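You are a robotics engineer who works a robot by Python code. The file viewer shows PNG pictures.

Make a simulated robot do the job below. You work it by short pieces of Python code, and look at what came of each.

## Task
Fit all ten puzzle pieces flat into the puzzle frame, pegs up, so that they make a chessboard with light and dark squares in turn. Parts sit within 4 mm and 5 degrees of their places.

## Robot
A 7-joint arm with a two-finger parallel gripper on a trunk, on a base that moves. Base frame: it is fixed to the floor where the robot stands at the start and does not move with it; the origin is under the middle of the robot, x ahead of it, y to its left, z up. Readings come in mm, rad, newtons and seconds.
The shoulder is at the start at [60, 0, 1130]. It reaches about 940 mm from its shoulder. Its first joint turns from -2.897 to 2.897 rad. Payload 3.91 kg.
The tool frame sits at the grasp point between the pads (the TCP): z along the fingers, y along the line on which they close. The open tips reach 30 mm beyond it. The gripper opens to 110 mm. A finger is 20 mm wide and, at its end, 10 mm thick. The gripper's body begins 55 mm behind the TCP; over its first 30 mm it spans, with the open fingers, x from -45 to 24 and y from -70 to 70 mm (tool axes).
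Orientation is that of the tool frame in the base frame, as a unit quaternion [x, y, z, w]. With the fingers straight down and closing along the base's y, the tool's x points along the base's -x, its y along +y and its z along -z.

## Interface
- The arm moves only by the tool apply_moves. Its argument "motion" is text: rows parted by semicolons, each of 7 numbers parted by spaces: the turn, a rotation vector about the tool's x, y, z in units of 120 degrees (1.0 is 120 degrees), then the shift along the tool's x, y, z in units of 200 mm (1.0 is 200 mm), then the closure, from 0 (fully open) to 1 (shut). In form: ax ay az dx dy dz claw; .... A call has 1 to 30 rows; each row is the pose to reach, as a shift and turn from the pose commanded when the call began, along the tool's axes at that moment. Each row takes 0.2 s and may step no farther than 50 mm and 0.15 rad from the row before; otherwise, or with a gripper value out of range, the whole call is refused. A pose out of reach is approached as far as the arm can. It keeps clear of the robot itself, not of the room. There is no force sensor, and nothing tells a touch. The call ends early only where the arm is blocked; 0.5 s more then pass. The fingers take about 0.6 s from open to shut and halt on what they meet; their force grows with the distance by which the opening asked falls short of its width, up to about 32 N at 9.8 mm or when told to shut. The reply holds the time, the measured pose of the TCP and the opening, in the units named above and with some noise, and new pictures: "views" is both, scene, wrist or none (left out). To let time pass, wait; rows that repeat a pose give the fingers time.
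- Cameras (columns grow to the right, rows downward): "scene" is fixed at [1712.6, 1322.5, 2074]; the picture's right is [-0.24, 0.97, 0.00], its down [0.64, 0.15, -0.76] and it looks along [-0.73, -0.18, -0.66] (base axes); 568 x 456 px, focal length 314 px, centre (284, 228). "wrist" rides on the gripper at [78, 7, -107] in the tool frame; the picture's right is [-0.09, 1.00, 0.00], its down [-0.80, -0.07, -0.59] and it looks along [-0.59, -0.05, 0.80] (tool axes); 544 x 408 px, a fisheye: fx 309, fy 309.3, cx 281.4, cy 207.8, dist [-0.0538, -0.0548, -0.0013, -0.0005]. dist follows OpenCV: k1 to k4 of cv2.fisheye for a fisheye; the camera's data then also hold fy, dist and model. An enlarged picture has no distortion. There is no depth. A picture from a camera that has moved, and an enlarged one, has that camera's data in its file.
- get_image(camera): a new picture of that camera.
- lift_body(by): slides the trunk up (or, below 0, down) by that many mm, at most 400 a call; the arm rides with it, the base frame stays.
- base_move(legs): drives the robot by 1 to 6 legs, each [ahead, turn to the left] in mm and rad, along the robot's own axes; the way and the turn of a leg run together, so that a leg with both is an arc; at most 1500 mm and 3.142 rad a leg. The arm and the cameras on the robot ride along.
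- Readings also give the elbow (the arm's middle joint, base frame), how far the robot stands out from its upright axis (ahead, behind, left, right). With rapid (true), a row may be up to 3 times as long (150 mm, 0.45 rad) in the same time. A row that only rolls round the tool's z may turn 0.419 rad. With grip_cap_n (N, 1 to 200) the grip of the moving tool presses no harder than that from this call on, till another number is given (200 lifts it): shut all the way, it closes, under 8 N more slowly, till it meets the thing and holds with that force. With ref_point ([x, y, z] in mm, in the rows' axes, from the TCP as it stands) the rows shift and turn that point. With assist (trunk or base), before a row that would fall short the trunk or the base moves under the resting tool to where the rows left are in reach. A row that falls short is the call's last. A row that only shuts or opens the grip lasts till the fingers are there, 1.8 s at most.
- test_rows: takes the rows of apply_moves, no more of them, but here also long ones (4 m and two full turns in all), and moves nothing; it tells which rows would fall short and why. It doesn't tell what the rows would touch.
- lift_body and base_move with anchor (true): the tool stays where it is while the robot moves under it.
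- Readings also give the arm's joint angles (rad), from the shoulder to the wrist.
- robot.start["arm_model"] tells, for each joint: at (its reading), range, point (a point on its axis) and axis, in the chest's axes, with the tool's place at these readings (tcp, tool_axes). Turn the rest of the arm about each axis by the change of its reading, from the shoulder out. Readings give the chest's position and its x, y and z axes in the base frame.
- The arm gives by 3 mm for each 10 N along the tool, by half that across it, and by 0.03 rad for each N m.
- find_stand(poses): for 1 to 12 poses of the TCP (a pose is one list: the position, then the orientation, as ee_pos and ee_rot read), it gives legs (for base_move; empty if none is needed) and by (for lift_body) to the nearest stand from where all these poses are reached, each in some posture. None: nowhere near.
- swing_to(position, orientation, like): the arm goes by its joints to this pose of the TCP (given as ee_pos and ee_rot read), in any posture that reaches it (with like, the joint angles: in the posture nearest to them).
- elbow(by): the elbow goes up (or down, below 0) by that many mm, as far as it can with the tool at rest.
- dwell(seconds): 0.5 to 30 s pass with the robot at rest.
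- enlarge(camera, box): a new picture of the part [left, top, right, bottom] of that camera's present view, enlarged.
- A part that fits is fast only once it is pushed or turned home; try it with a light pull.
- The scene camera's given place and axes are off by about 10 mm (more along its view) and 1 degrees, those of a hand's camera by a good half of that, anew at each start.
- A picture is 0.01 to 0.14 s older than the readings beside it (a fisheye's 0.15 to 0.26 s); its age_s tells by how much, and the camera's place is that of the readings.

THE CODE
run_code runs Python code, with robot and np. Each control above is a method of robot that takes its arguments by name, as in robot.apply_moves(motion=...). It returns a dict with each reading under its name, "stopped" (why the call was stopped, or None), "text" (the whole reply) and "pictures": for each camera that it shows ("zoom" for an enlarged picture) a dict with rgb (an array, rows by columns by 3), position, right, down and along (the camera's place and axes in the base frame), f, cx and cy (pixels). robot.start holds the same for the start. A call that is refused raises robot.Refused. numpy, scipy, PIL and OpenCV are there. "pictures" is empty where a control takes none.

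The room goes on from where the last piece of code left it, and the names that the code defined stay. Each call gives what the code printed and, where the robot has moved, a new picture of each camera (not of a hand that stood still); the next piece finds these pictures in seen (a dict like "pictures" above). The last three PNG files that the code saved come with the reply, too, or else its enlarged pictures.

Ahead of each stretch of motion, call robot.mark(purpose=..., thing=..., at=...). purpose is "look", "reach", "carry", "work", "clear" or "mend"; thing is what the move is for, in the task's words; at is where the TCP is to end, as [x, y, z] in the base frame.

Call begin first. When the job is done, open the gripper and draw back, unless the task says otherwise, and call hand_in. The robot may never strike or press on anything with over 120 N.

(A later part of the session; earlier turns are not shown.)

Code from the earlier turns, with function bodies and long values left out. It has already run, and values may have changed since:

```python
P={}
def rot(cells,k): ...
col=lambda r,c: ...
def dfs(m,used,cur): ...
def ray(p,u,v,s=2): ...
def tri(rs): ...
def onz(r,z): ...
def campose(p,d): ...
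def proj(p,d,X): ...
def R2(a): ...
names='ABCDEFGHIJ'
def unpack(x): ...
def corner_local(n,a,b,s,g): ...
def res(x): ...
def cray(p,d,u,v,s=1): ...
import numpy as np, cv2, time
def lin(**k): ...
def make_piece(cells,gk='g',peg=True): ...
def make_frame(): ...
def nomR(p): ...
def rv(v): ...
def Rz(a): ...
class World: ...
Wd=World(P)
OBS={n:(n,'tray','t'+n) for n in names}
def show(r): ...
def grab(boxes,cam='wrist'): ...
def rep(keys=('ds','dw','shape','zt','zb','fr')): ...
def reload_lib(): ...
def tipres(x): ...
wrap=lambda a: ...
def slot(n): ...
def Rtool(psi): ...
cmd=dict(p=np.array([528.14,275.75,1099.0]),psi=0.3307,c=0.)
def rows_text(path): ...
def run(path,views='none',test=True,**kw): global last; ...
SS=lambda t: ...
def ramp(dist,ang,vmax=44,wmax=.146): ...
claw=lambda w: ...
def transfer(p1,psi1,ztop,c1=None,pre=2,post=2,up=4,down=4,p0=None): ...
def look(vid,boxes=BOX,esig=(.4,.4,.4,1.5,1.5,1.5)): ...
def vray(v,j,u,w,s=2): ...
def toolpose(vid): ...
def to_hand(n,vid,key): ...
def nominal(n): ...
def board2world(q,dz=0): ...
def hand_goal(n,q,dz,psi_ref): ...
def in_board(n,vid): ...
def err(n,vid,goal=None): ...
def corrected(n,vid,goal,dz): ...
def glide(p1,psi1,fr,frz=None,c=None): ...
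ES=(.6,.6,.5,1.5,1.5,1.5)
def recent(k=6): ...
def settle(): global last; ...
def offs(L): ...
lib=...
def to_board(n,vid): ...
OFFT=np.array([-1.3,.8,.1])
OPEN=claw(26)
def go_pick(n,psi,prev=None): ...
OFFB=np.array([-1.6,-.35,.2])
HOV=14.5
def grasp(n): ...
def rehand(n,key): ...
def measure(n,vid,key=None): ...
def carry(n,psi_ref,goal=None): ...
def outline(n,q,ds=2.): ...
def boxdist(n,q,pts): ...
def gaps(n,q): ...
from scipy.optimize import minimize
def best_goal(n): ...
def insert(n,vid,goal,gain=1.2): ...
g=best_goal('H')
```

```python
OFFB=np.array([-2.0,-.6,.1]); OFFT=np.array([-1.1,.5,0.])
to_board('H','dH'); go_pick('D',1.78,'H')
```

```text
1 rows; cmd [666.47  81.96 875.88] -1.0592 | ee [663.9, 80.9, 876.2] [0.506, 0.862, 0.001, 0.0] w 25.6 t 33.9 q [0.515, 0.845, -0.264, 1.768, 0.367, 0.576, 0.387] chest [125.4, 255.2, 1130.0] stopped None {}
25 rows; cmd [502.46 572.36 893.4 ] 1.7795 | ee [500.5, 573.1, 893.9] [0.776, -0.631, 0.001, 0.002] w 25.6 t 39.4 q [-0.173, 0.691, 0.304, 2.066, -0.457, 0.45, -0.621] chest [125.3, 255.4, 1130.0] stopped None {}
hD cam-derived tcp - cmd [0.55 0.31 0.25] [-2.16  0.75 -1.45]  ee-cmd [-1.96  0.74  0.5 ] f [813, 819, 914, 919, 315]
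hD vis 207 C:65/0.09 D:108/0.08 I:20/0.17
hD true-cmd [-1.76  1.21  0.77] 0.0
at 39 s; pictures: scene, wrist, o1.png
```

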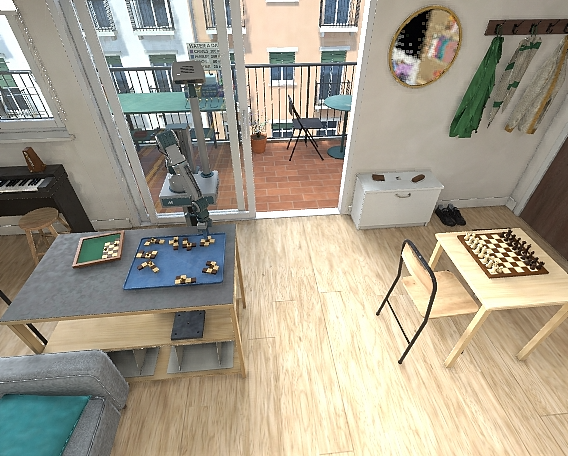

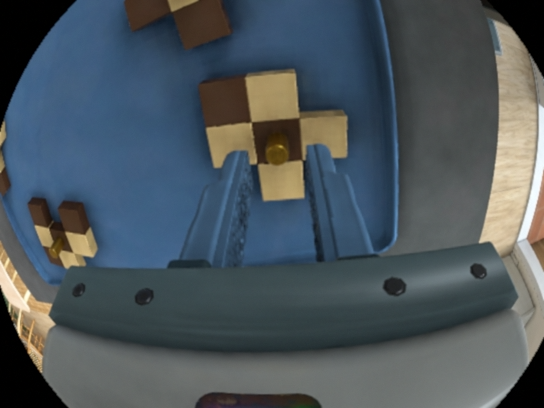

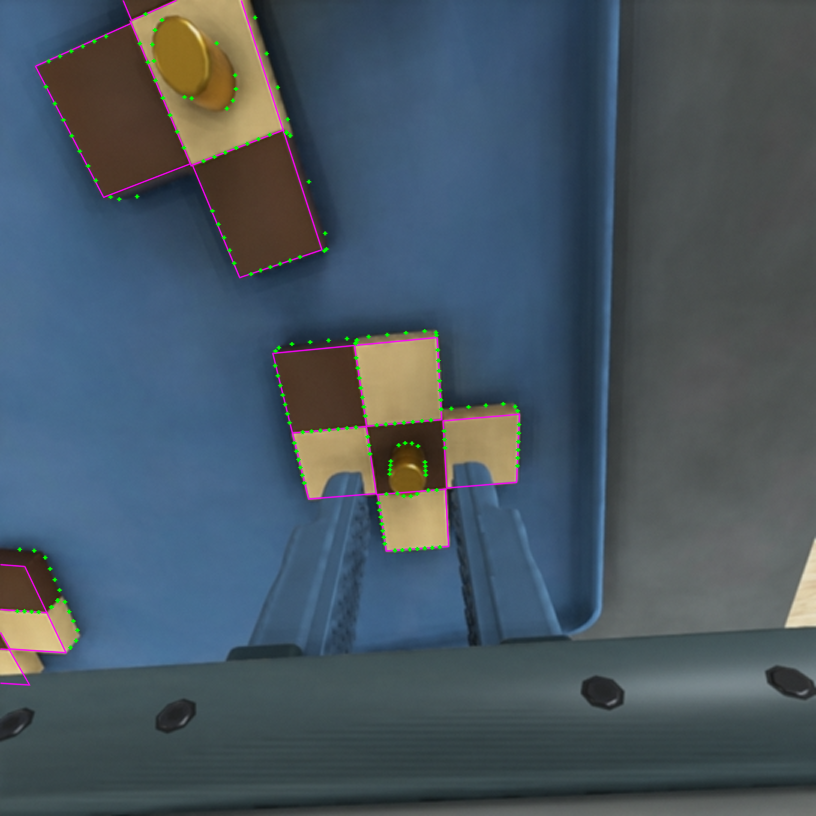

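```python
HOV=14.
grasp('D'); carry('D',-1.05); print('gaps now',gaps('D',in_board('D','pD')[0])); g=best_goal('D')
```

```text
5 rows; cmd [503.13 571.66 870.2 ] 1.7795 | ee [502.9, 571.7, 870.5] [0.776, -0.631, 0.001, 0.002] w 10.6 t 41.0 q [-0.201, 0.745, 0.267, 2.058, -0.482, 0.401, -0.6] chest [125.4, 255.4, 1130.0] stopped None {}
gD cam-derived tcp - cmd [-0.79  2.18 -1.1 ] [-2.56 -0.72 -2.33]  ee-cmd [-0.23  0.04  0.3 ] f [813, 819, 914, 919, 315]
expected in hand [ 0.67  1.16 31.7 ]
gD vis 136 C:49/0.08 D:71/0.04 I:10/0.18
in hand [    0.16     0.13    32.34    -1.35    -0.91 -1571.45]
gD true-cmd [-1.17  1.67 -0.65] -1.5
27 rows; cmd [612.    20.05 889.79] -1.0477 | ee [609.9, 21.8, 890.4] [0.503, 0.864, 0.0, 0.001] w 10.6 t 46.8 q [0.663, 0.782, -0.262, 1.852, 0.356, 0.553, 0.222] chest [125.5, 255.2, 1130.0] stopped None {}
pD cam-derived tcp - cmd [-1.64 -0.06 -0.61] [ 0.08  0.55 -4.07]  ee-cmd [-2.2   1.65  0.41] f [813, 819, 914, 919, 315]
pD vis 282 D:58/0.08 F:93/0.09 H:88/0.14 fr:30/0.05
D in pD: off x 0.30 y 0.39 yaw -2.4 mrad, z 13.47, tilt [2.88 0.77]
pD vis 283 D:58/0.08 F:93/0.07 H:88/0.08 fr:31/0.02
D in pD: off x 0.19 y 0.33 yaw -2.2 mrad, z 13.37, tilt [1.88 1.03]
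in hand [    0.13     0.12    32.37    -1.06    -1.62 -1570.39]
pD true-cmd [-1.96 -0.18 -0.49] -3.3
  placed F off -0.23 -0.10 yaw -0.7;  placed H off -0.46 0.43 yaw -1.0;
gaps now {'wall': 0.28, 'H': 0.12}
goal off [-0.15 -0.03  0.52] gaps {'wall': 0.52, 'H': 0.49}
at 47 s; pictures: scene, wrist, o1.png
```

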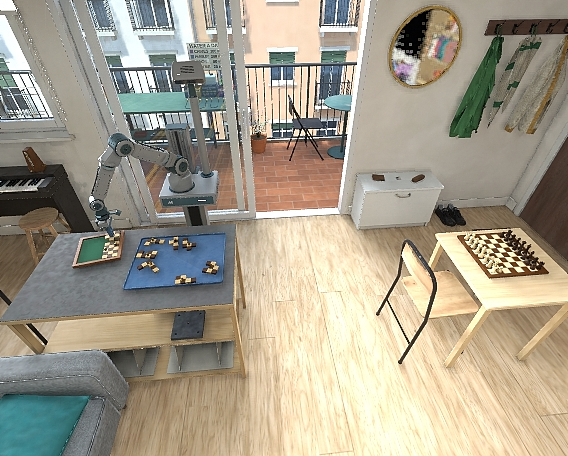

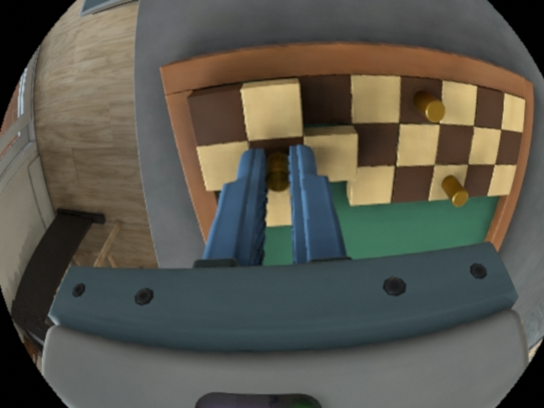

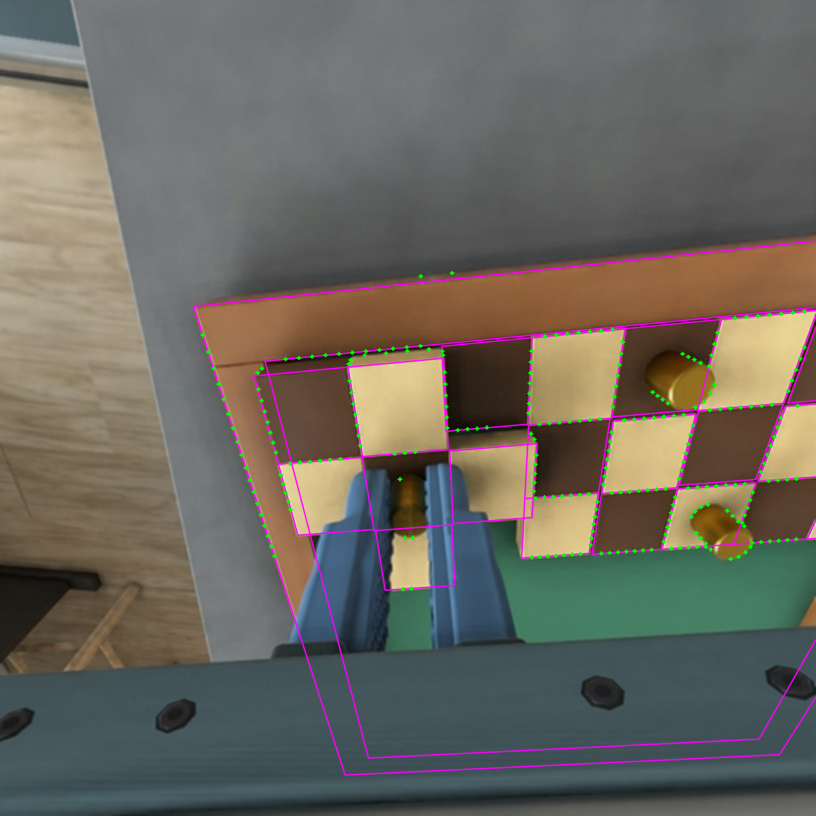

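```python
def enter(n,vid,goal,gain=1.2,z=8.5,tag='q'):
    p1,psi1=corrected(n,vid,goal,z); p1[:2]=cmd['p'][:2]+(p1-cmd['p'])[:2]*gain
    run(glide(p1,psi1,[1,1,1],[.08,.45,1])); settle(); measure(n,tag+n,f'i{n}{tag}')
    q,zz,tl=in_board(n,tag+n); print('gaps',gaps(n,q)); return abs(zz-z)<1 and np.abs(tl).max()<20
def seat(n,vid,goal,gain=1.):
    p1,psi1=corrected(n,vid,goal,-.4); p1[:2]=cmd['p'][:2]+(p1-cmd['p'])[:2]*gain
    run(glide(p1,psi1,[.8,1,1],[.35,.8,1])); settle(); measure(n,'d'+n,f'i{n}2')
    q,z,tl=in_board(n,'d'+n); print('gaps',gaps(n,q)); return abs(z)<.6 and np.abs(tl).max()<20
ok=enter('D','pD',g+[0,-.15,0]); print(ok)
if ok: print(seat('D','qD',g))
```

```text
3 rows; cmd [611.95  19.32 884.92] -1.045 | ee [609.6, 20.1, 884.8] [0.503, 0.864, 0.0, 0.001] w 10.6 t 48.2 q [0.667, 0.791, -0.258, 1.85, 0.358, 0.545, 0.22] chest [125.5, 255.1, 1130.0] stopped None {}
qD cam-derived tcp - cmd [-1.41  1.8   0.88] [-2.07 -1.71 -4.86]  ee-cmd [-2.45  0.78 -0.12] f [813, 819, 914, 919, 315]
qD vis 255 D:49/0.09 F:91/0.06 H:79/0.07 fr:29/0.02
D in qD: off x 0.18 y 0.31 yaw -1.9 mrad, z 9.46, tilt [1.38 4.12]
qD vis 255 D:49/0.08 F:91/0.07 H:79/0.07 fr:29/0.02
D in qD: off x 0.18 y 0.31 yaw -1.7 mrad, z 9.45, tilt [1.13 4.3 ]
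in hand [    0.1      0.1     32.39    -0.76    -2.22 -1570.67]
qD true-cmd [-1.95  0.67  0.54] -5.3
  placed F off -0.23 -0.08 yaw -0.8;  placed H off -0.49 0.46 yaw -0.7;
gaps {'wall': 0.31, 'H': 0.12}
True
3 rows; cmd [611.83  18.87 875.07] -1.0427 | ee [609.8, 18.2, 876.4] [0.498, 0.867, 0.0, 0.001] w 10.6 t 49.5 q [0.675, 0.812, -0.248, 1.845, 0.361, 0.529, 0.206] chest [125.4, 255.3, 1130.1] stopped None {}
dD cam-derived tcp - cmd [-2.17  0.63 -0.34] [ 0.46  1.36 -0.63]  ee-cmd [-2.03 -0.67  1.33] f [813, 819, 914, 919, 315]
dD vis 243 D:54/0.03 F:83/0.11 H:73/0.08 fr:25/0.03
D in dD: off x -0.32 y -0.40 yaw 6.2 mrad, z 0.02, tilt [1.65 1.68]
dD vis 243 D:54/0.02 F:83/0.11 H:73/0.08 fr:25/0.03
D in dD: off x -0.35 y -0.41 yaw 6.1 mrad, z -0.01, tilt [1.64 1.66]
in hand [    0.23     0.06    32.29    -1.03    -2.39 -1570.66]
dD true-cmd [-1.78  0.07  0.79] 0.2
  placed F off -0.24 -0.10 yaw -1.0;  placed H off -0.51 0.46 yaw -1.1;
gaps {'wall': 0.1, 'H': 0.55}
True
at 50 s; pictures: scene, wrist, o1.png
```

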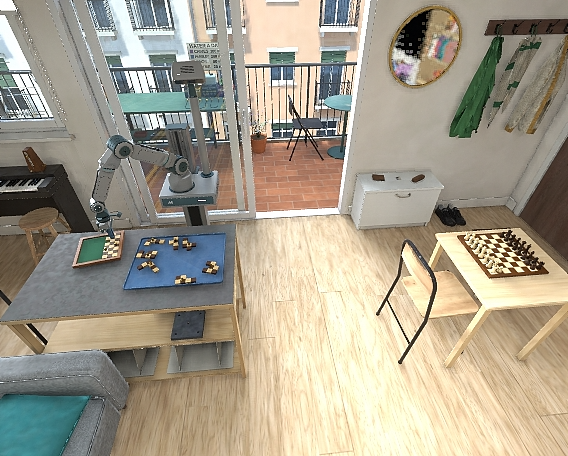

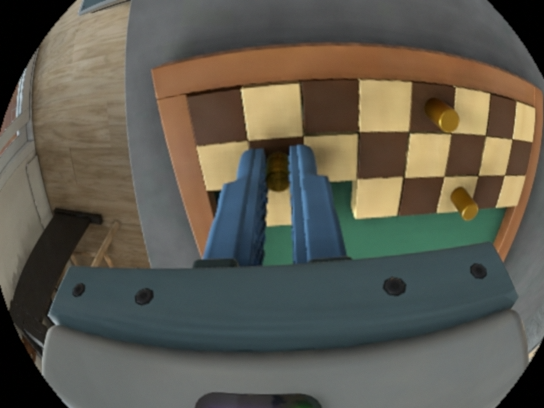

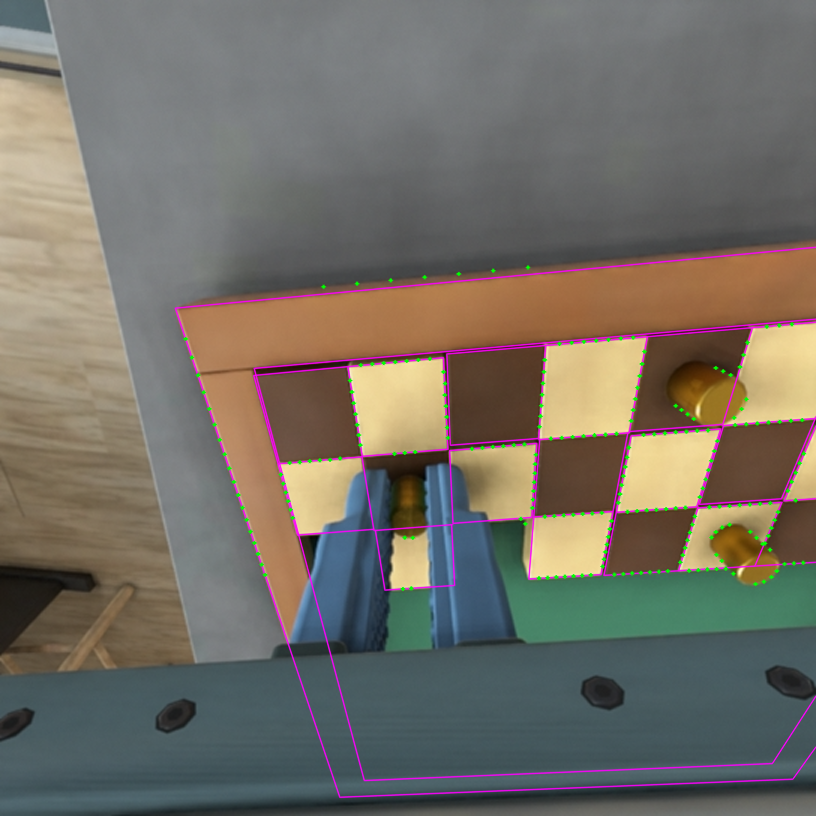

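```python
OFFT=np.array([-1.3,.9,0.])
to_board('D','dD'); go_pick('I',1.59,'D')
```

```text
1 rows; cmd [611.83  18.87 875.07] -1.0427 | ee [608.8, 18.3, 874.3] [0.498, 0.867, 0.0, 0.001] w 25.6 t 50.6 q [0.679, 0.813, -0.246, 1.848, 0.361, 0.525, 0.204] chest [125.4, 255.2, 1130.0] stopped None {}
23 rows; cmd [692.19 677.49 893.4 ] 1.5944 | ee [693.0, 678.0, 893.9] [0.715, -0.699, 0.001, 0.0] w 25.6 t 55.7 q [-0.182, 1.082, 0.302, 1.168, -0.335, 0.937, -0.735] chest [125.4, 255.4, 1130.0] stopped None {}
hI cam-derived tcp - cmd [-0.62 -1.09  0.38] [-0.39 -2.22  0.62]  ee-cmd [0.81 0.51 0.5 ] f [813, 819, 914, 919, 315]
hI vis 132 I:102/0.06 J:23/0.19
hI true-cmd [-0.34  1.26  0.85] -0.3
at 56 s; pictures: scene, wrist, o1.png
```

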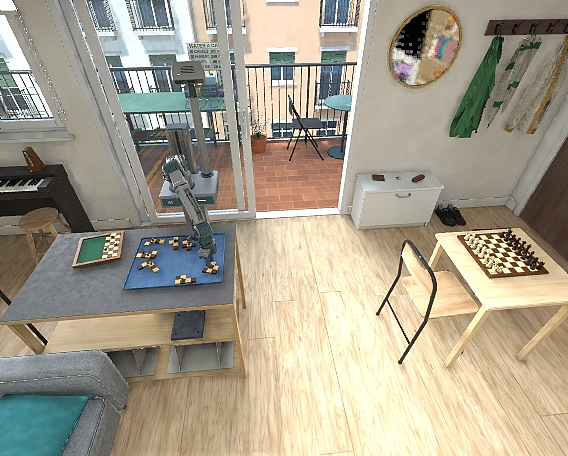

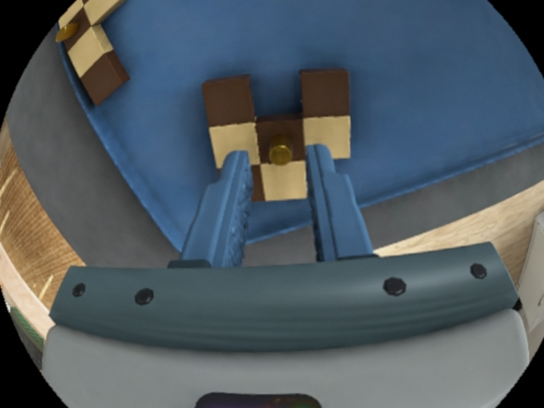

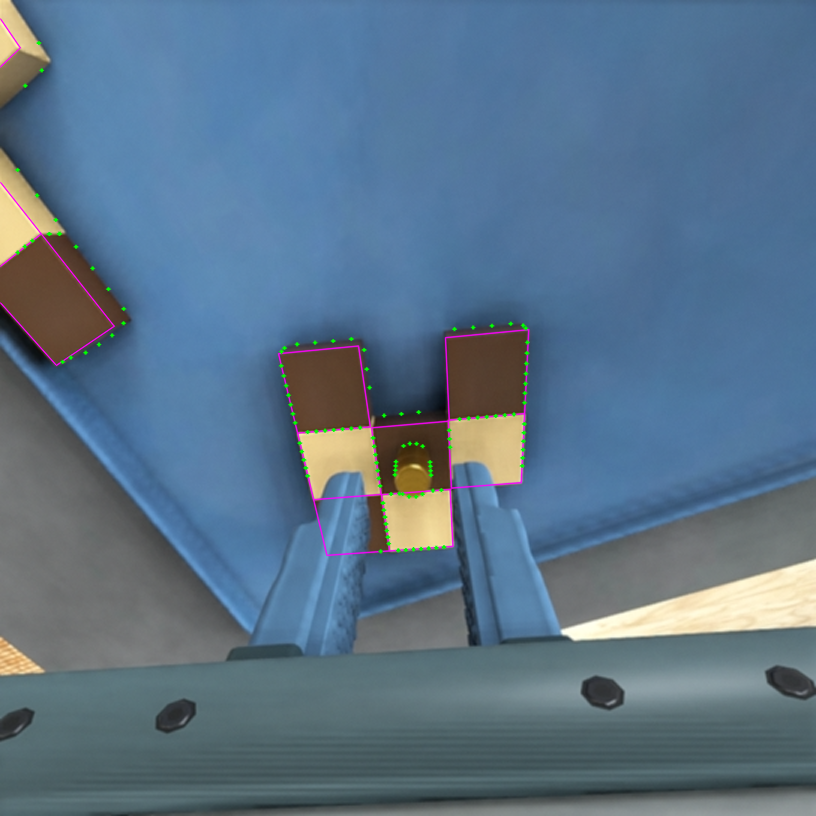

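```python
OFFB=np.array([-1.95,-.4,0.])
ge=nominal('I')+[-.15,-.6,0]
grasp('I'); carry('I',-1.05,ge); print('gaps now',gaps('I',in_board('I','pI')[0]),'aim',gaps('I',ge)); g=best_goal('I')
```

```text
5 rows; cmd [691.23 677.13 870.2 ] 1.5944 | ee [689.4, 678.3, 868.7] [0.715, -0.699, 0.001, 0.0] w 10.6 t 57.2 q [-0.187, 1.117, 0.293, 1.169, -0.342, 0.901, -0.728] chest [125.4, 255.4, 1130.0] stopped None {}
gI cam-derived tcp - cmd [-0.24 -1.19  0.81] [-2.79 -4.05  0.36]  ee-cmd [-1.83  1.17 -1.5 ] f [813, 819, 914, 919, 315]
expected in hand [-2.55  0.17 33.6 ]
gI vis 76 I:64/0.06 J:5/0.16
in hand [   -0.37     0.12    32.88     0.87    -1.71 -1572.56]
gI true-cmd [-0.71 -0.76  0.58] 0.5
25 rows; cmd [637.85 -25.31 890.46] -1.0467 | ee [634.9, -26.1, 891.0] [0.501, 0.866, -0.003, 0.001] w 10.6 t 62.5 q [0.712, 0.857, -0.279, 1.677, 0.342, 0.654, 0.204] chest [125.5, 255.1, 1130.0] stopped None {}
pI cam-derived tcp - cmd [-2.15  0.21 -0.22] [-5.7   1.73 -1.19]  ee-cmd [-2.95 -0.69  0.44] f [813, 819, 914, 919, 315]
pI vis 342 D:113/0.05 F:68/0.08 H:67/0.07 I:45/0.05 fr:36/0.05
I in pI: off x -0.65 y -0.25 yaw -2.0 mrad, z 14.44, tilt [4.35 6.74]
pI vis 342 D:113/0.05 F:68/0.07 H:67/0.04 I:45/0.05 fr:36/0.03
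I in pI: off x -0.72 y -0.27 yaw -2.0 mrad, z 14.41, tilt [3.98 6.58]
in hand [   -0.5      0.13    32.97     0.31    -2.55 -1573.22]
pI true-cmd [-2.61 -0.1   0.49] -1.2
  placed D off -0.45 -0.42 yaw 5.3;  placed F off -0.26 -0.09 yaw -1.5;  placed H off -0.50 0.47 yaw -1.5;
gaps now {'wall': -0.11, 'D': 0.35, 'H': 0.89} aim {'wall': 0.52, 'D': 0.54, 'H': 0.37}
goal off [-0.12 -0.17  2.67] gaps {'wall': 0.46, 'D': 0.27, 'H': 0.36}
at 63 s; pictures: scene, wrist, o1.png
```

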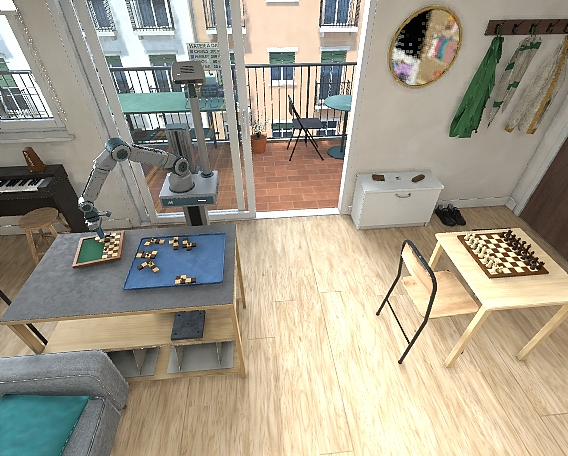

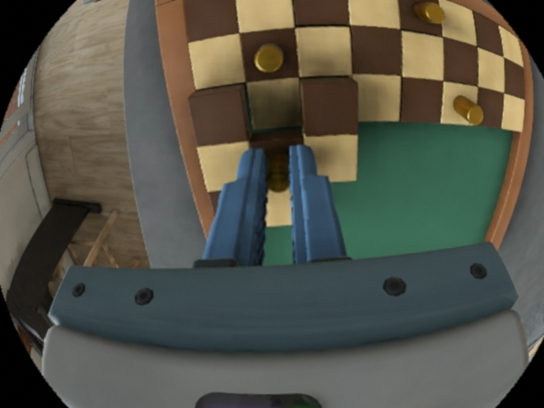

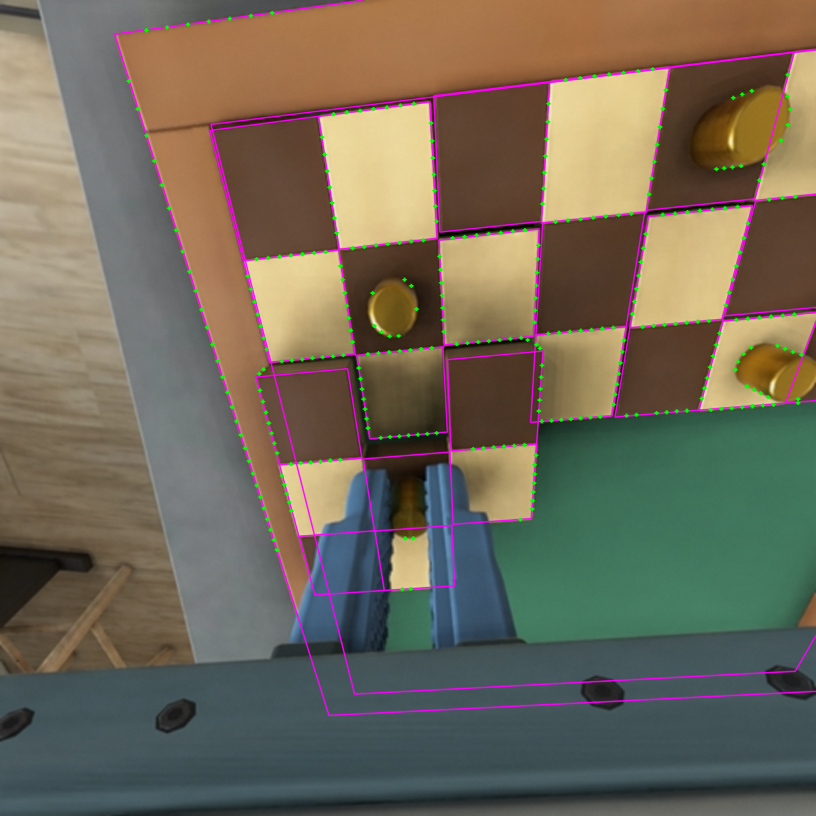

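```python
def adjust(n,vid,goal,tag,gain=1.3,z=12.7):
    p1,psi1=corrected(n,vid,goal,z); p1[:2]=cmd['p'][:2]+(p1-cmd['p'])[:2]*gain
    run(glide(p1,psi1,[1],[1])); settle(); measure(n,tag+n,f'i{n}{tag}')
    q,zz,tl=in_board(n,tag+n); G=gaps(n,q); print('gaps',G); return min(G.values())
mg=adjust('I','pI',ge+[0,0,.002],'qa')
```

```text
1 rows; cmd [638.69 -25.32 888.75] -1.0428 | ee [636.3, -25.4, 889.9] [0.501, 0.866, -0.003, 0.001] w 10.6 t 63.5 q [0.712, 0.862, -0.279, 1.672, 0.344, 0.654, 0.204] chest [125.7, 255.1, 1130.0] stopped None {}
qaI cam-derived tcp - cmd [-2.12 -0.79  0.15] [-4.76  0.84 -5.34]  ee-cmd [-2.69  0.02  1.25] f [813, 819, 914, 919, 315]
qaI vis 341 D:114/0.06 F:68/0.09 H:67/0.04 I:45/0.05 fr:34/0.05
I in qaI: off x 0.37 y -0.93 yaw -1.8 mrad, z 12.79, tilt [3.91 6.95]
qaI vis 341 D:114/0.07 F:68/0.09 H:67/0.03 I:45/0.05 fr:34/0.03
I in qaI: off x 0.35 y -0.93 yaw -1.9 mrad, z 12.78, tilt [3.7 6.9]
in hand [   -0.5      0.13    32.98    -0.28    -3.24 -1573.3 ]
qaI true-cmd [-2.22 -0.18  0.56] -5.0
  placed D off -0.49 -0.41 yaw 4.7;  placed F off -0.26 -0.09 yaw -1.8;  placed H off -0.50 0.47 yaw -1.7;
gaps {'wall': 0.96, 'D': -0.05, 'H': -0.19}
at 64 s; pictures: scene, wrist, o1.png
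```

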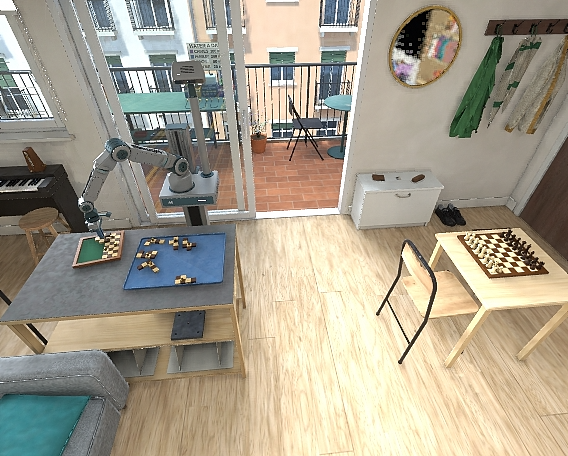

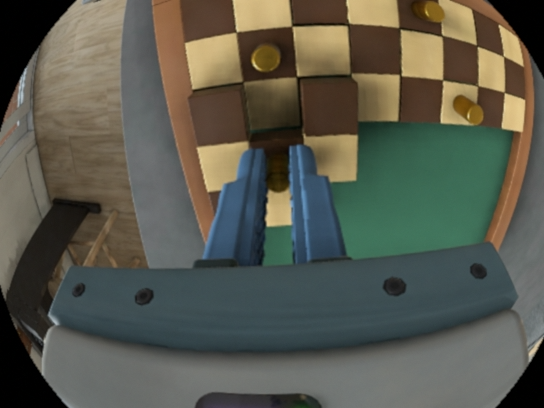

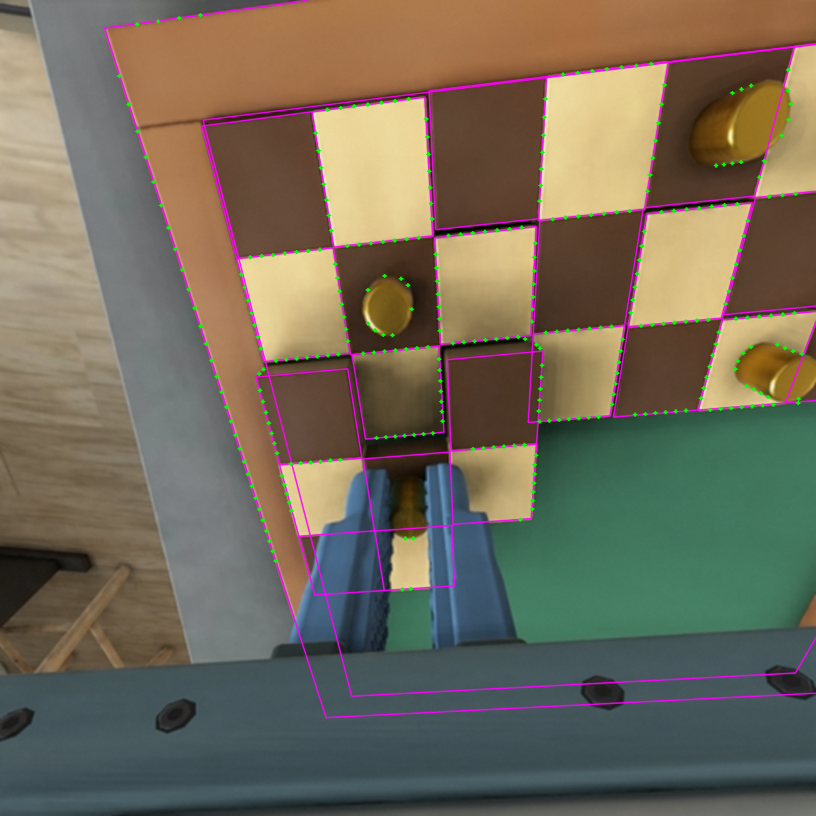

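```python
OFFB=np.array([-2.1,-.22,.28])
ok=enter('I','qaI',nominal('I')+[-.15,-.75,0],gain=1.0); print(ok)
if ok: print(seat('I','qI',nominal('I')+[-.1,.1,0.]))
```

```text
3 rows; cmd [638.17 -25.41 884.47] -1.0409 | ee [635.1, -26.1, 883.0] [0.501, 0.866, -0.002, 0.0] w 10.6 t 64.9 q [0.716, 0.871, -0.274, 1.672, 0.346, 0.644, 0.201] chest [125.6, 255.1, 1130.0] stopped None {}
qI cam-derived tcp - cmd [-2.03 -0.89 -1.26] [-6.09  0.29 -5.71]  ee-cmd [-3.07 -0.59 -1.27] f [813, 819, 914, 919, 315]
qI vis 329 D:122/0.06 F:62/0.08 H:62/0.03 I:43/0.05 fr:30/0.02
I in qI: off x -0.46 y -0.90 yaw -1.7 mrad, z 7.35, tilt [4.05 8.6 ]
qI vis 329 D:122/0.06 F:62/0.08 H:62/0.03 I:43/0.05 fr:30/0.02
I in qI: off x -0.46 y -0.91 yaw -1.6 mrad, z 7.34, tilt [4.11 8.63]
in hand [   -0.48     0.14    32.95    -0.81    -3.78 -1573.47]
qI true-cmd [-2.43 -0.47 -0.65] -6.4
  placed D off -0.49 -0.42 yaw 4.8;  placed F off -0.27 -0.09 yaw -1.9;  placed H off -0.50 0.47 yaw -1.7;
gaps {'wall': 0.17, 'D': 0.67, 'H': 0.63}
False
at 65 s; pictures: scene, wrist, o1.png
```

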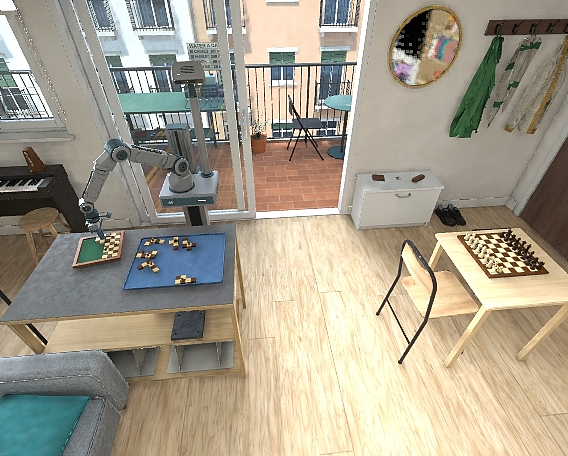

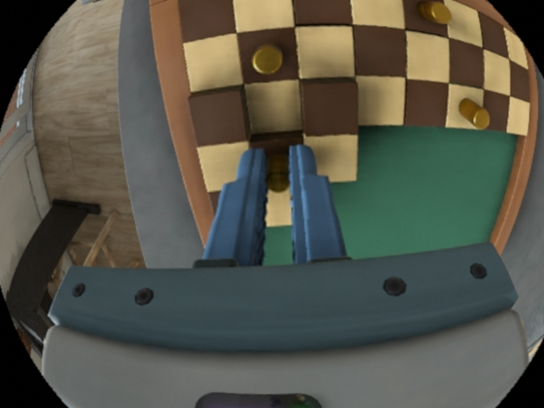

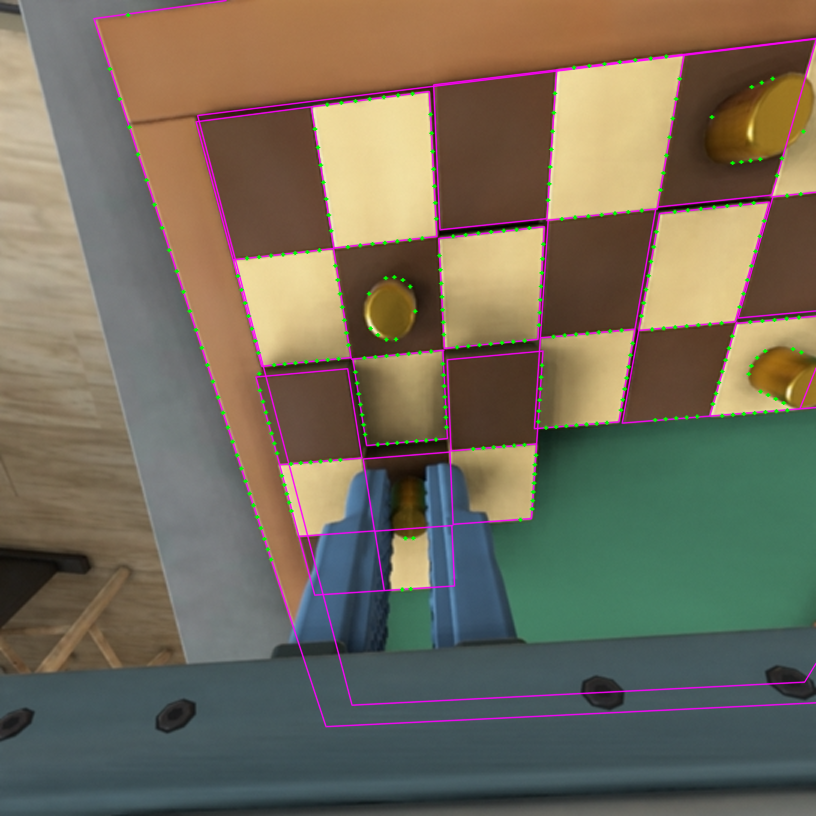

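```python
def corrected(n,vid,goal,dz,mix=.5):
    q,z,tl=in_board(n,vid); e=goal-q; e[2]=wrap(e[2]); d=R2(Wd.x['fr'][2]/1000)@e[:2]
    pt,ps=toolpose(vid); off=pt-cmd['p']; oy=wrap(ps-cmd['psi'])
    return cmd['p']+[d[0],d[1],dz-z]+(off-OFFB)*[mix,mix,1], cmd['psi']+e[2]+(oy+.001)*mix
def enter(n,vid,goal,z=8.5,tag='q',mix=.4):
    p1,psi1=corrected(n,vid,goal,z,mix)
    run(glide(p1,psi1,[1,1,1],[.08,.45,1])); settle(); measure(n,tag+n,f'i{n}{tag}')
    q,zz,tl=in_board(n,tag+n); print('gaps',gaps(n,q)); return zz<z+1.4 and np.abs(tl).max()<20
def seat(n,vid,goal):
    p1,psi1=corrected(n,vid,goal,-.4,.6)
    run(glide(p1,psi1,[.8,1,1],[.35,.8,1])); settle(); measure(n,'d'+n,f'i{n}2')
    q,z,tl=in_board(n,'d'+n); print('gaps',gaps(n,q)); return abs(z)<.6 and np.abs(tl).max()<20
print(seat('I','qI',nominal('I')+[-.1,.15,0.]))
```

```text
3 rows; cmd [637.76 -24.47 875.8 ] -1.0425 | ee [635.0, -25.3, 876.9] [0.501, 0.866, -0.002, 0.001] w 10.6 t 66.2 q [0.719, 0.885, -0.269, 1.672, 0.351, 0.63, 0.199] chest [125.5, 255.2, 1130.1] stopped None {}
dI cam-derived tcp - cmd [-1.46 -0.78  0.11] [-4.56  0.53 -4.33]  ee-cmd [-2.66 -0.93  1.  ] f [813, 819, 914, 919, 315]
dI vis 310 D:118/0.07 F:61/0.08 H:65/0.11 I:31/0.06 fr:29/0.06
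I in dI: off x 0.01 y -0.26 yaw 1.2 mrad, z -0.10, tilt [2.84 6.98]
dI vis 310 D:118/0.06 F:61/0.07 H:65/0.09 I:31/0.06 fr:29/0.05
I in dI: off x 0.00 y -0.24 yaw 0.9 mrad, z -0.09, tilt [2.99 7.05]
in hand [   -0.38     0.08    32.73    -0.91    -3.54 -1572.31]
dI true-cmd [-1.85 -0.73  0.35] -3.5
  placed D off -0.47 -0.39 yaw 4.6;  placed F off -0.27 -0.10 yaw -2.0;  placed H off -0.49 0.46 yaw -1.1;
gaps {'wall': 0.66, 'D': 0.2, 'H': 0.24}
True
at 67 s; pictures: scene, wrist, o1.png
```

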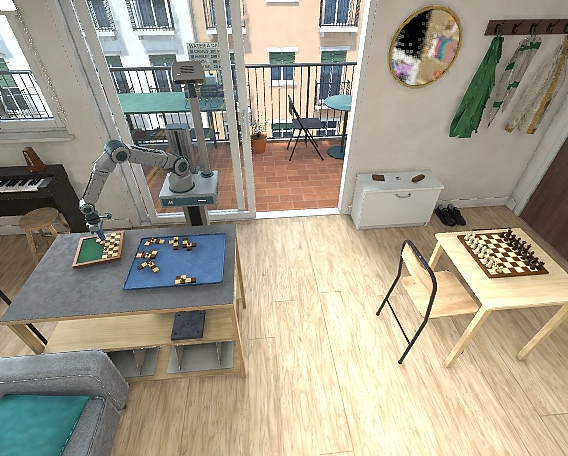

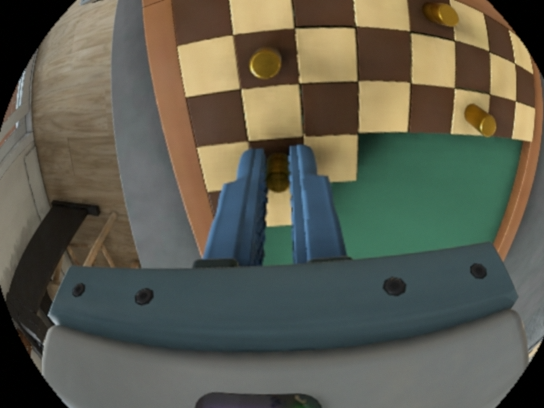

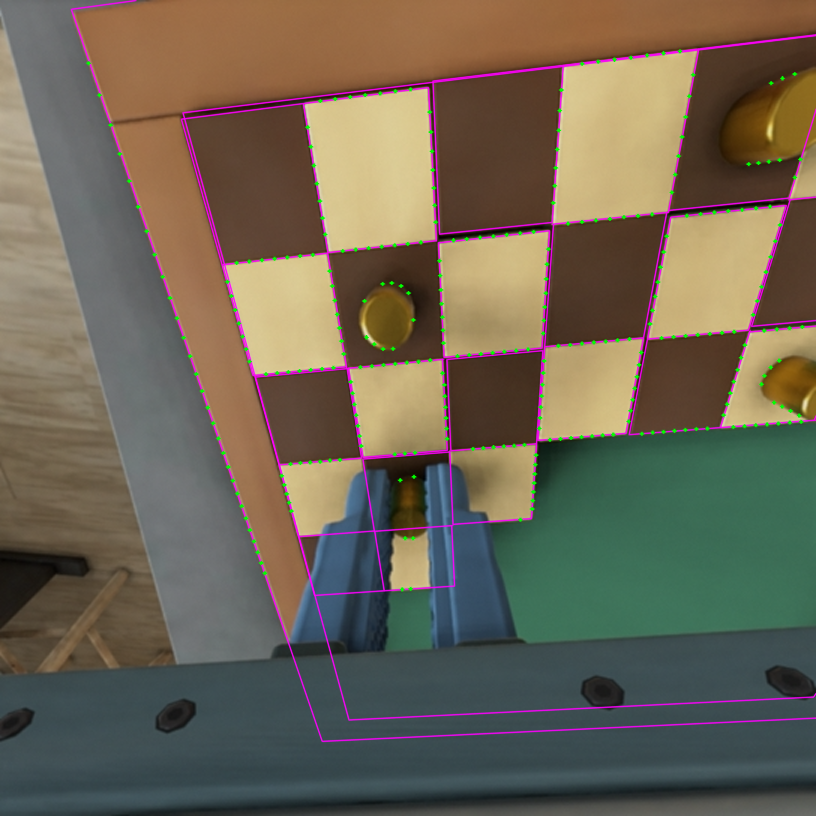

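```python
OFFT=np.array([-1.0,.7,0.])
to_board('I','dI'); go_pick('C',-1.18,'I')
```

```text
1 rows; cmd [637.76 -24.47 875.8 ] -1.0425 | ee [635.9, -24.9, 874.9] [0.501, 0.866, -0.001, 0.001] w 25.6 t 67.3 q [0.719, 0.888, -0.269, 1.67, 0.351, 0.632, 0.197] chest [125.4, 255.2, 1130.0] stopped None {}
17 rows; cmd [559.38 482.48 893.4 ] -1.1837 | ee [557.4, 482.7, 893.4] [0.559, 0.829, 0.001, 0.001] w 25.6 t 71.2 q [-0.442, 0.684, -0.319, 2.098, 0.501, 0.428, 1.244] chest [125.3, 255.2, 1130.0] stopped None {}
hC cam-derived tcp - cmd [-1.17 -0.29 -1.14] [ 2.74 -2.33 -0.54]  ee-cmd [-1.98  0.22  0.  ] f [813, 819, 914, 919, 315]
hC vis 102 B:14/0.12 C:87/0.13
hC true-cmd [-1.59  1.28  0.16] 0.1
at 71 s; pictures: scene, wrist, o1.png
```

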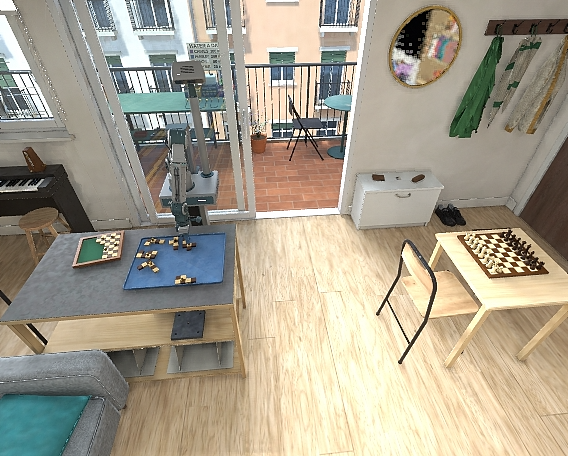

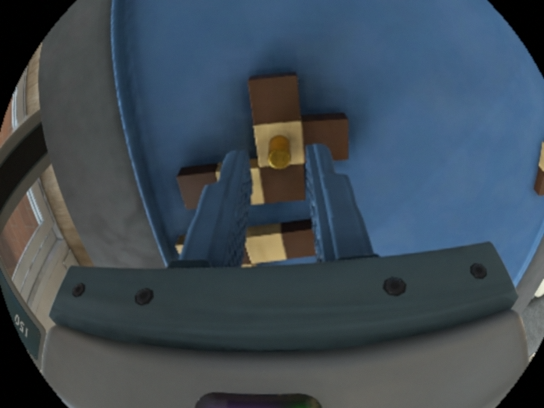

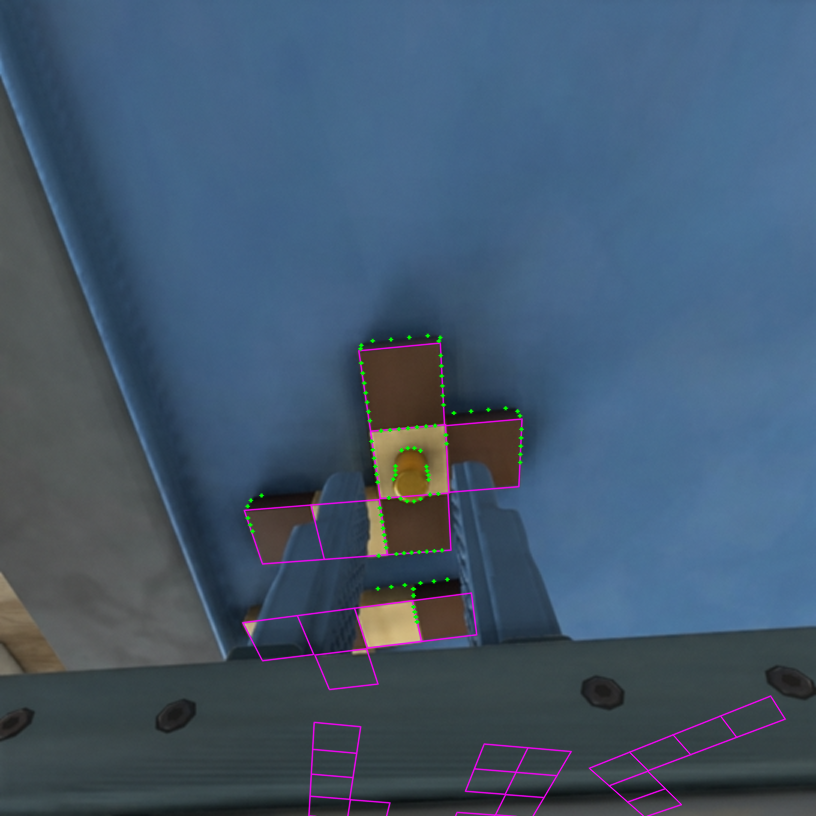

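```python
ge=nominal('C')+[.6,-.8,0]
grasp('C'); carry('C',.52,ge); print('gaps now',gaps('C',in_board('C','pC')[0]),'aim',gaps('C',ge))
```

```text
5 rows; cmd [559.97 481.9  870.2 ] -1.1837 | ee [558.0, 482.5, 869.4] [0.558, 0.83, 0.002, 0.001] w 10.4 t 72.6 q [-0.408, 0.735, -0.281, 2.089, 0.527, 0.379, 1.216] chest [125.4, 255.4, 1130.0] stopped None {}
gC cam-derived tcp - cmd [-1.05  1.02 -0.51] [ 2.34 -2.43 -1.87]  ee-cmd [-1.97  0.6  -0.8 ] f [813, 819, 914, 919, 315]
expected in hand [ 0.41 -0.51 32.29]
gC vis 53 C:46/0.07
in hand [   0.59    0.02   33.18   -1.2    -0.83 1575.19]
gC true-cmd [-1.05  1.02 -0.51] -1.9
19 rows; cmd [697.63 -21.89 890.42] 0.5181 | ee [694.5, -22.2, 889.8] [-0.255, 0.967, -0.001, 0.003] w 10.4 t 76.8 q [0.902, 0.932, 0.077, 1.466, -0.086, 0.744, -0.979] chest [125.5, 255.1, 1130.0] stopped None {}
pC cam-derived tcp - cmd [-3.4 -0.1 -1.2] [ 0.76 -5.51 -5.89]  ee-cmd [-3.13 -0.41 -0.72] f [813, 819, 914, 919, 315]
pC vis 484 C:48/0.09 D:111/0.07 F:62/0.05 H:81/0.09 I:87/0.09 fr:79/0.07
C in pC: off x 0.93 y -0.09 yaw -1.4 mrad, z 14.05, tilt [-7.71  4.42]
pC vis 484 C:48/0.09 D:111/0.09 F:62/0.04 H:81/0.06 I:87/0.03 fr:79/0.03
C in pC: off x 0.81 y -0.09 yaw -1.9 mrad, z 14.03, tilt [-8.25  4.22]
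in hand [   0.81    0.06   32.87   -2.48   -1.6  1576.51]
pC true-cmd [-2.31  0.45 -0.07] -3.2
  placed D off -0.45 -0.40 yaw 4.1;  placed F off -0.25 -0.11 yaw -1.4;  placed H off -0.46 0.44 yaw -0.6;  placed I off -0.16 -0.14 yaw -0.8;
gaps now {'F': 0.85, 'H': 1.31, 'I': 0.65} aim {'F': 1.54, 'H': 2.04, 'I': 1.42}
at 77 s; pictures: scene, wrist, o1.png
```

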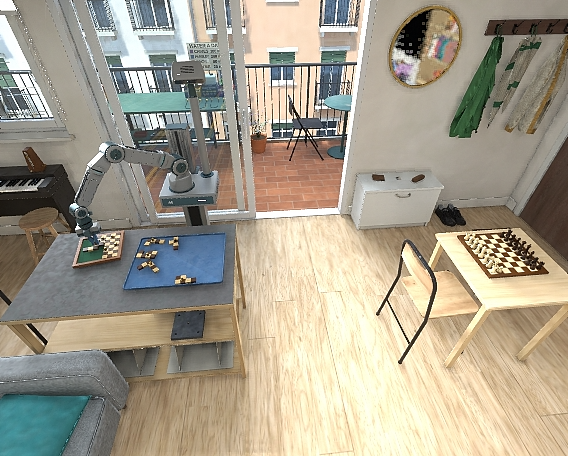

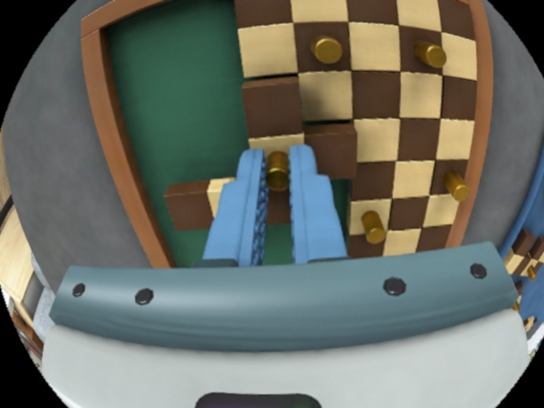

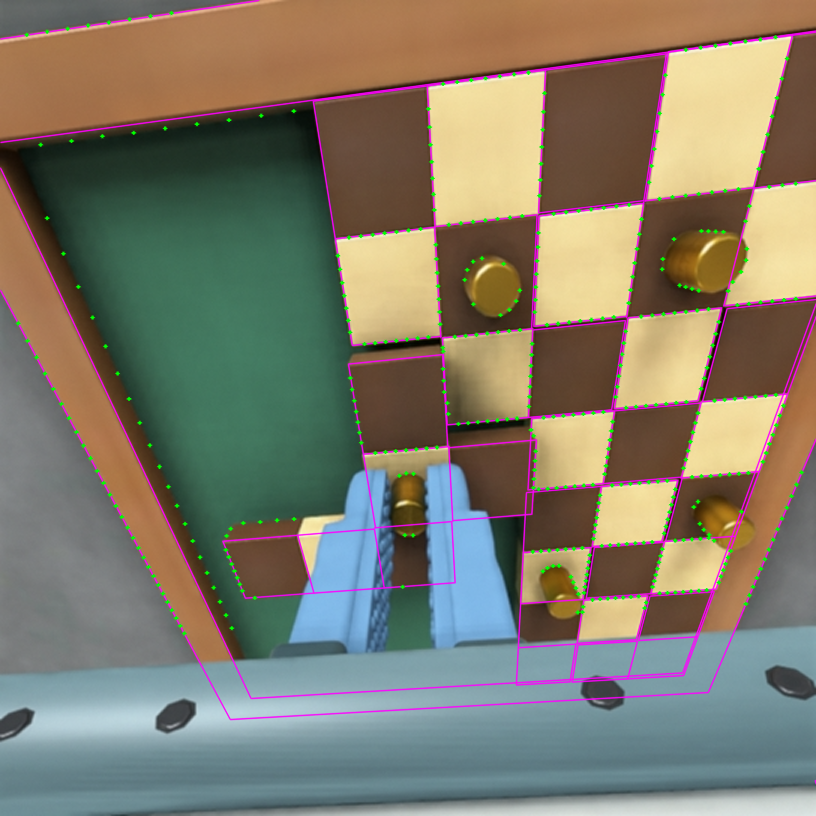

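```python
def lower(n,vid,goal,mix=.5):
    p1,psi1=corrected(n,vid,goal,-.4,mix)
    run(glide(p1,psi1,[0,.3,.9,1],[.17,.52,.86,1])); settle(); measure(n,'d'+n,f'i{n}2')
    q,z,tl=in_board(n,'d'+n); print('gaps',gaps(n,q)); return abs(z)<.6 and np.abs(tl).max()<20
print(lower('C','pC',nominal('C')+[-.15,.1,0]))
```

```text
4 rows; cmd [696.6  -21.87 875.64] 0.5189 | ee [694.9, -23.0, 877.9] [-0.254, 0.967, 0.001, 0.003] w 10.4 t 78.3 q [0.902, 0.955, 0.075, 1.466, -0.087, 0.719, -0.977] chest [125.5, 255.1, 1130.1] stopped None {}
dC cam-derived tcp - cmd [-1.65  0.31  0.19] [ 1.34 -5.44 -4.38]  ee-cmd [-1.9  -0.73  2.26] f [813, 819, 914, 919, 315]
dC vis 416 C:31/0.03 D:99/0.09 F:47/0.06 H:73/0.08 I:93/0.02 fr:53/0.02
C in dC: off x -0.06 y 0.49 yaw 0.8 mrad, z -0.16, tilt [-7.6   4.49]
dC vis 416 C:31/0.03 D:99/0.09 F:47/0.06 H:73/0.07 I:93/0.02 fr:53/0.02
C in dC: off x -0.05 y 0.48 yaw 0.8 mrad, z -0.17, tilt [-7.49  4.41]
in hand [   0.86    0.08   32.81   -2.69   -1.73 1578.95]
dC true-cmd [-2.22  0.51  0.45] -3.7
  placed D off -0.44 -0.40 yaw 3.8;  placed F off -0.24 -0.12 yaw -1.3;  placed H off -0.45 0.43 yaw -0.3;  placed I off -0.15 -0.15 yaw -0.8;
gaps {'F': 0.67, 'H': 0.74, 'I': 0.14}
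True
at 79 s; pictures: scene, wrist, o1.png
```

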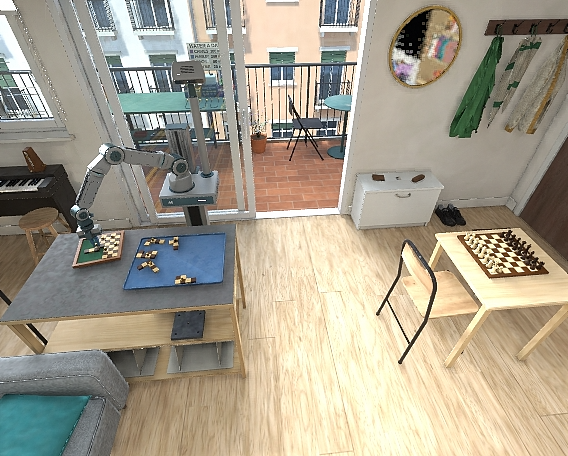

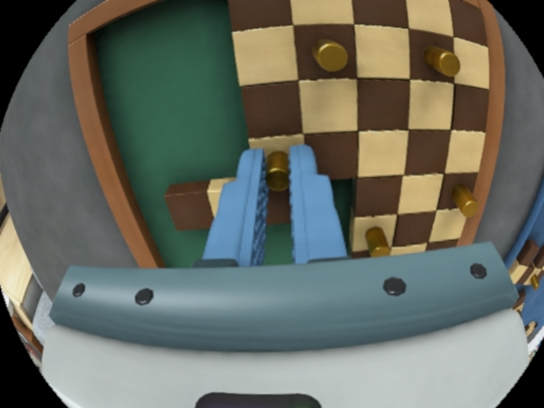

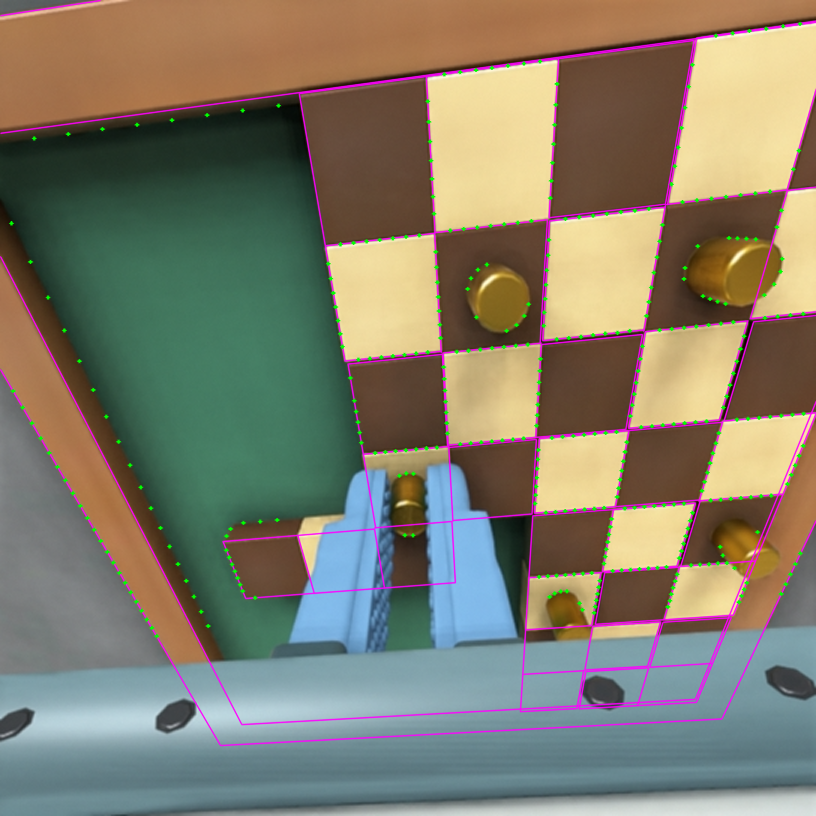

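```python
OFFT=np.array([-1.3,.6,0.]); OFFB=np.array([-2.15,-.15,.25])
to_board('C','dC'); go_pick('A',1.71,'C')
```

```text
1 rows; cmd [696.6  -21.87 875.64] 0.5189 | ee [695.0, -21.9, 876.5] [-0.255, 0.967, 0.0, 0.0] w 25.5 t 79.5 q [0.899, 0.958, 0.072, 1.463, -0.089, 0.724, -0.976] chest [125.6, 255.2, 1130.0] stopped None {}
14 rows; cmd [575.13 261.22 893.4 ] 1.7136 | ee [573.2, 263.0, 893.2] [0.754, -0.657, 0.001, 0.001] w 25.5 t 82.7 q [0.579, 0.628, 0.257, 2.22, -0.463, 0.344, -1.312] chest [125.4, 255.2, 1130.0] stopped None {}
hA cam-derived tcp - cmd [-1.32  1.13 -0.04] [ 0.72 -0.49 -5.04]  ee-cmd [-1.93  1.78 -0.2 ] f [813, 819, 914, 919, 315]
hA vis 283 A:108/0.06 E:132/0.07 G:37/0.21
hA true-cmd [-2.11  1.72  1.38] -4.4
at 83 s; pictures: scene, wrist, o1.png
```

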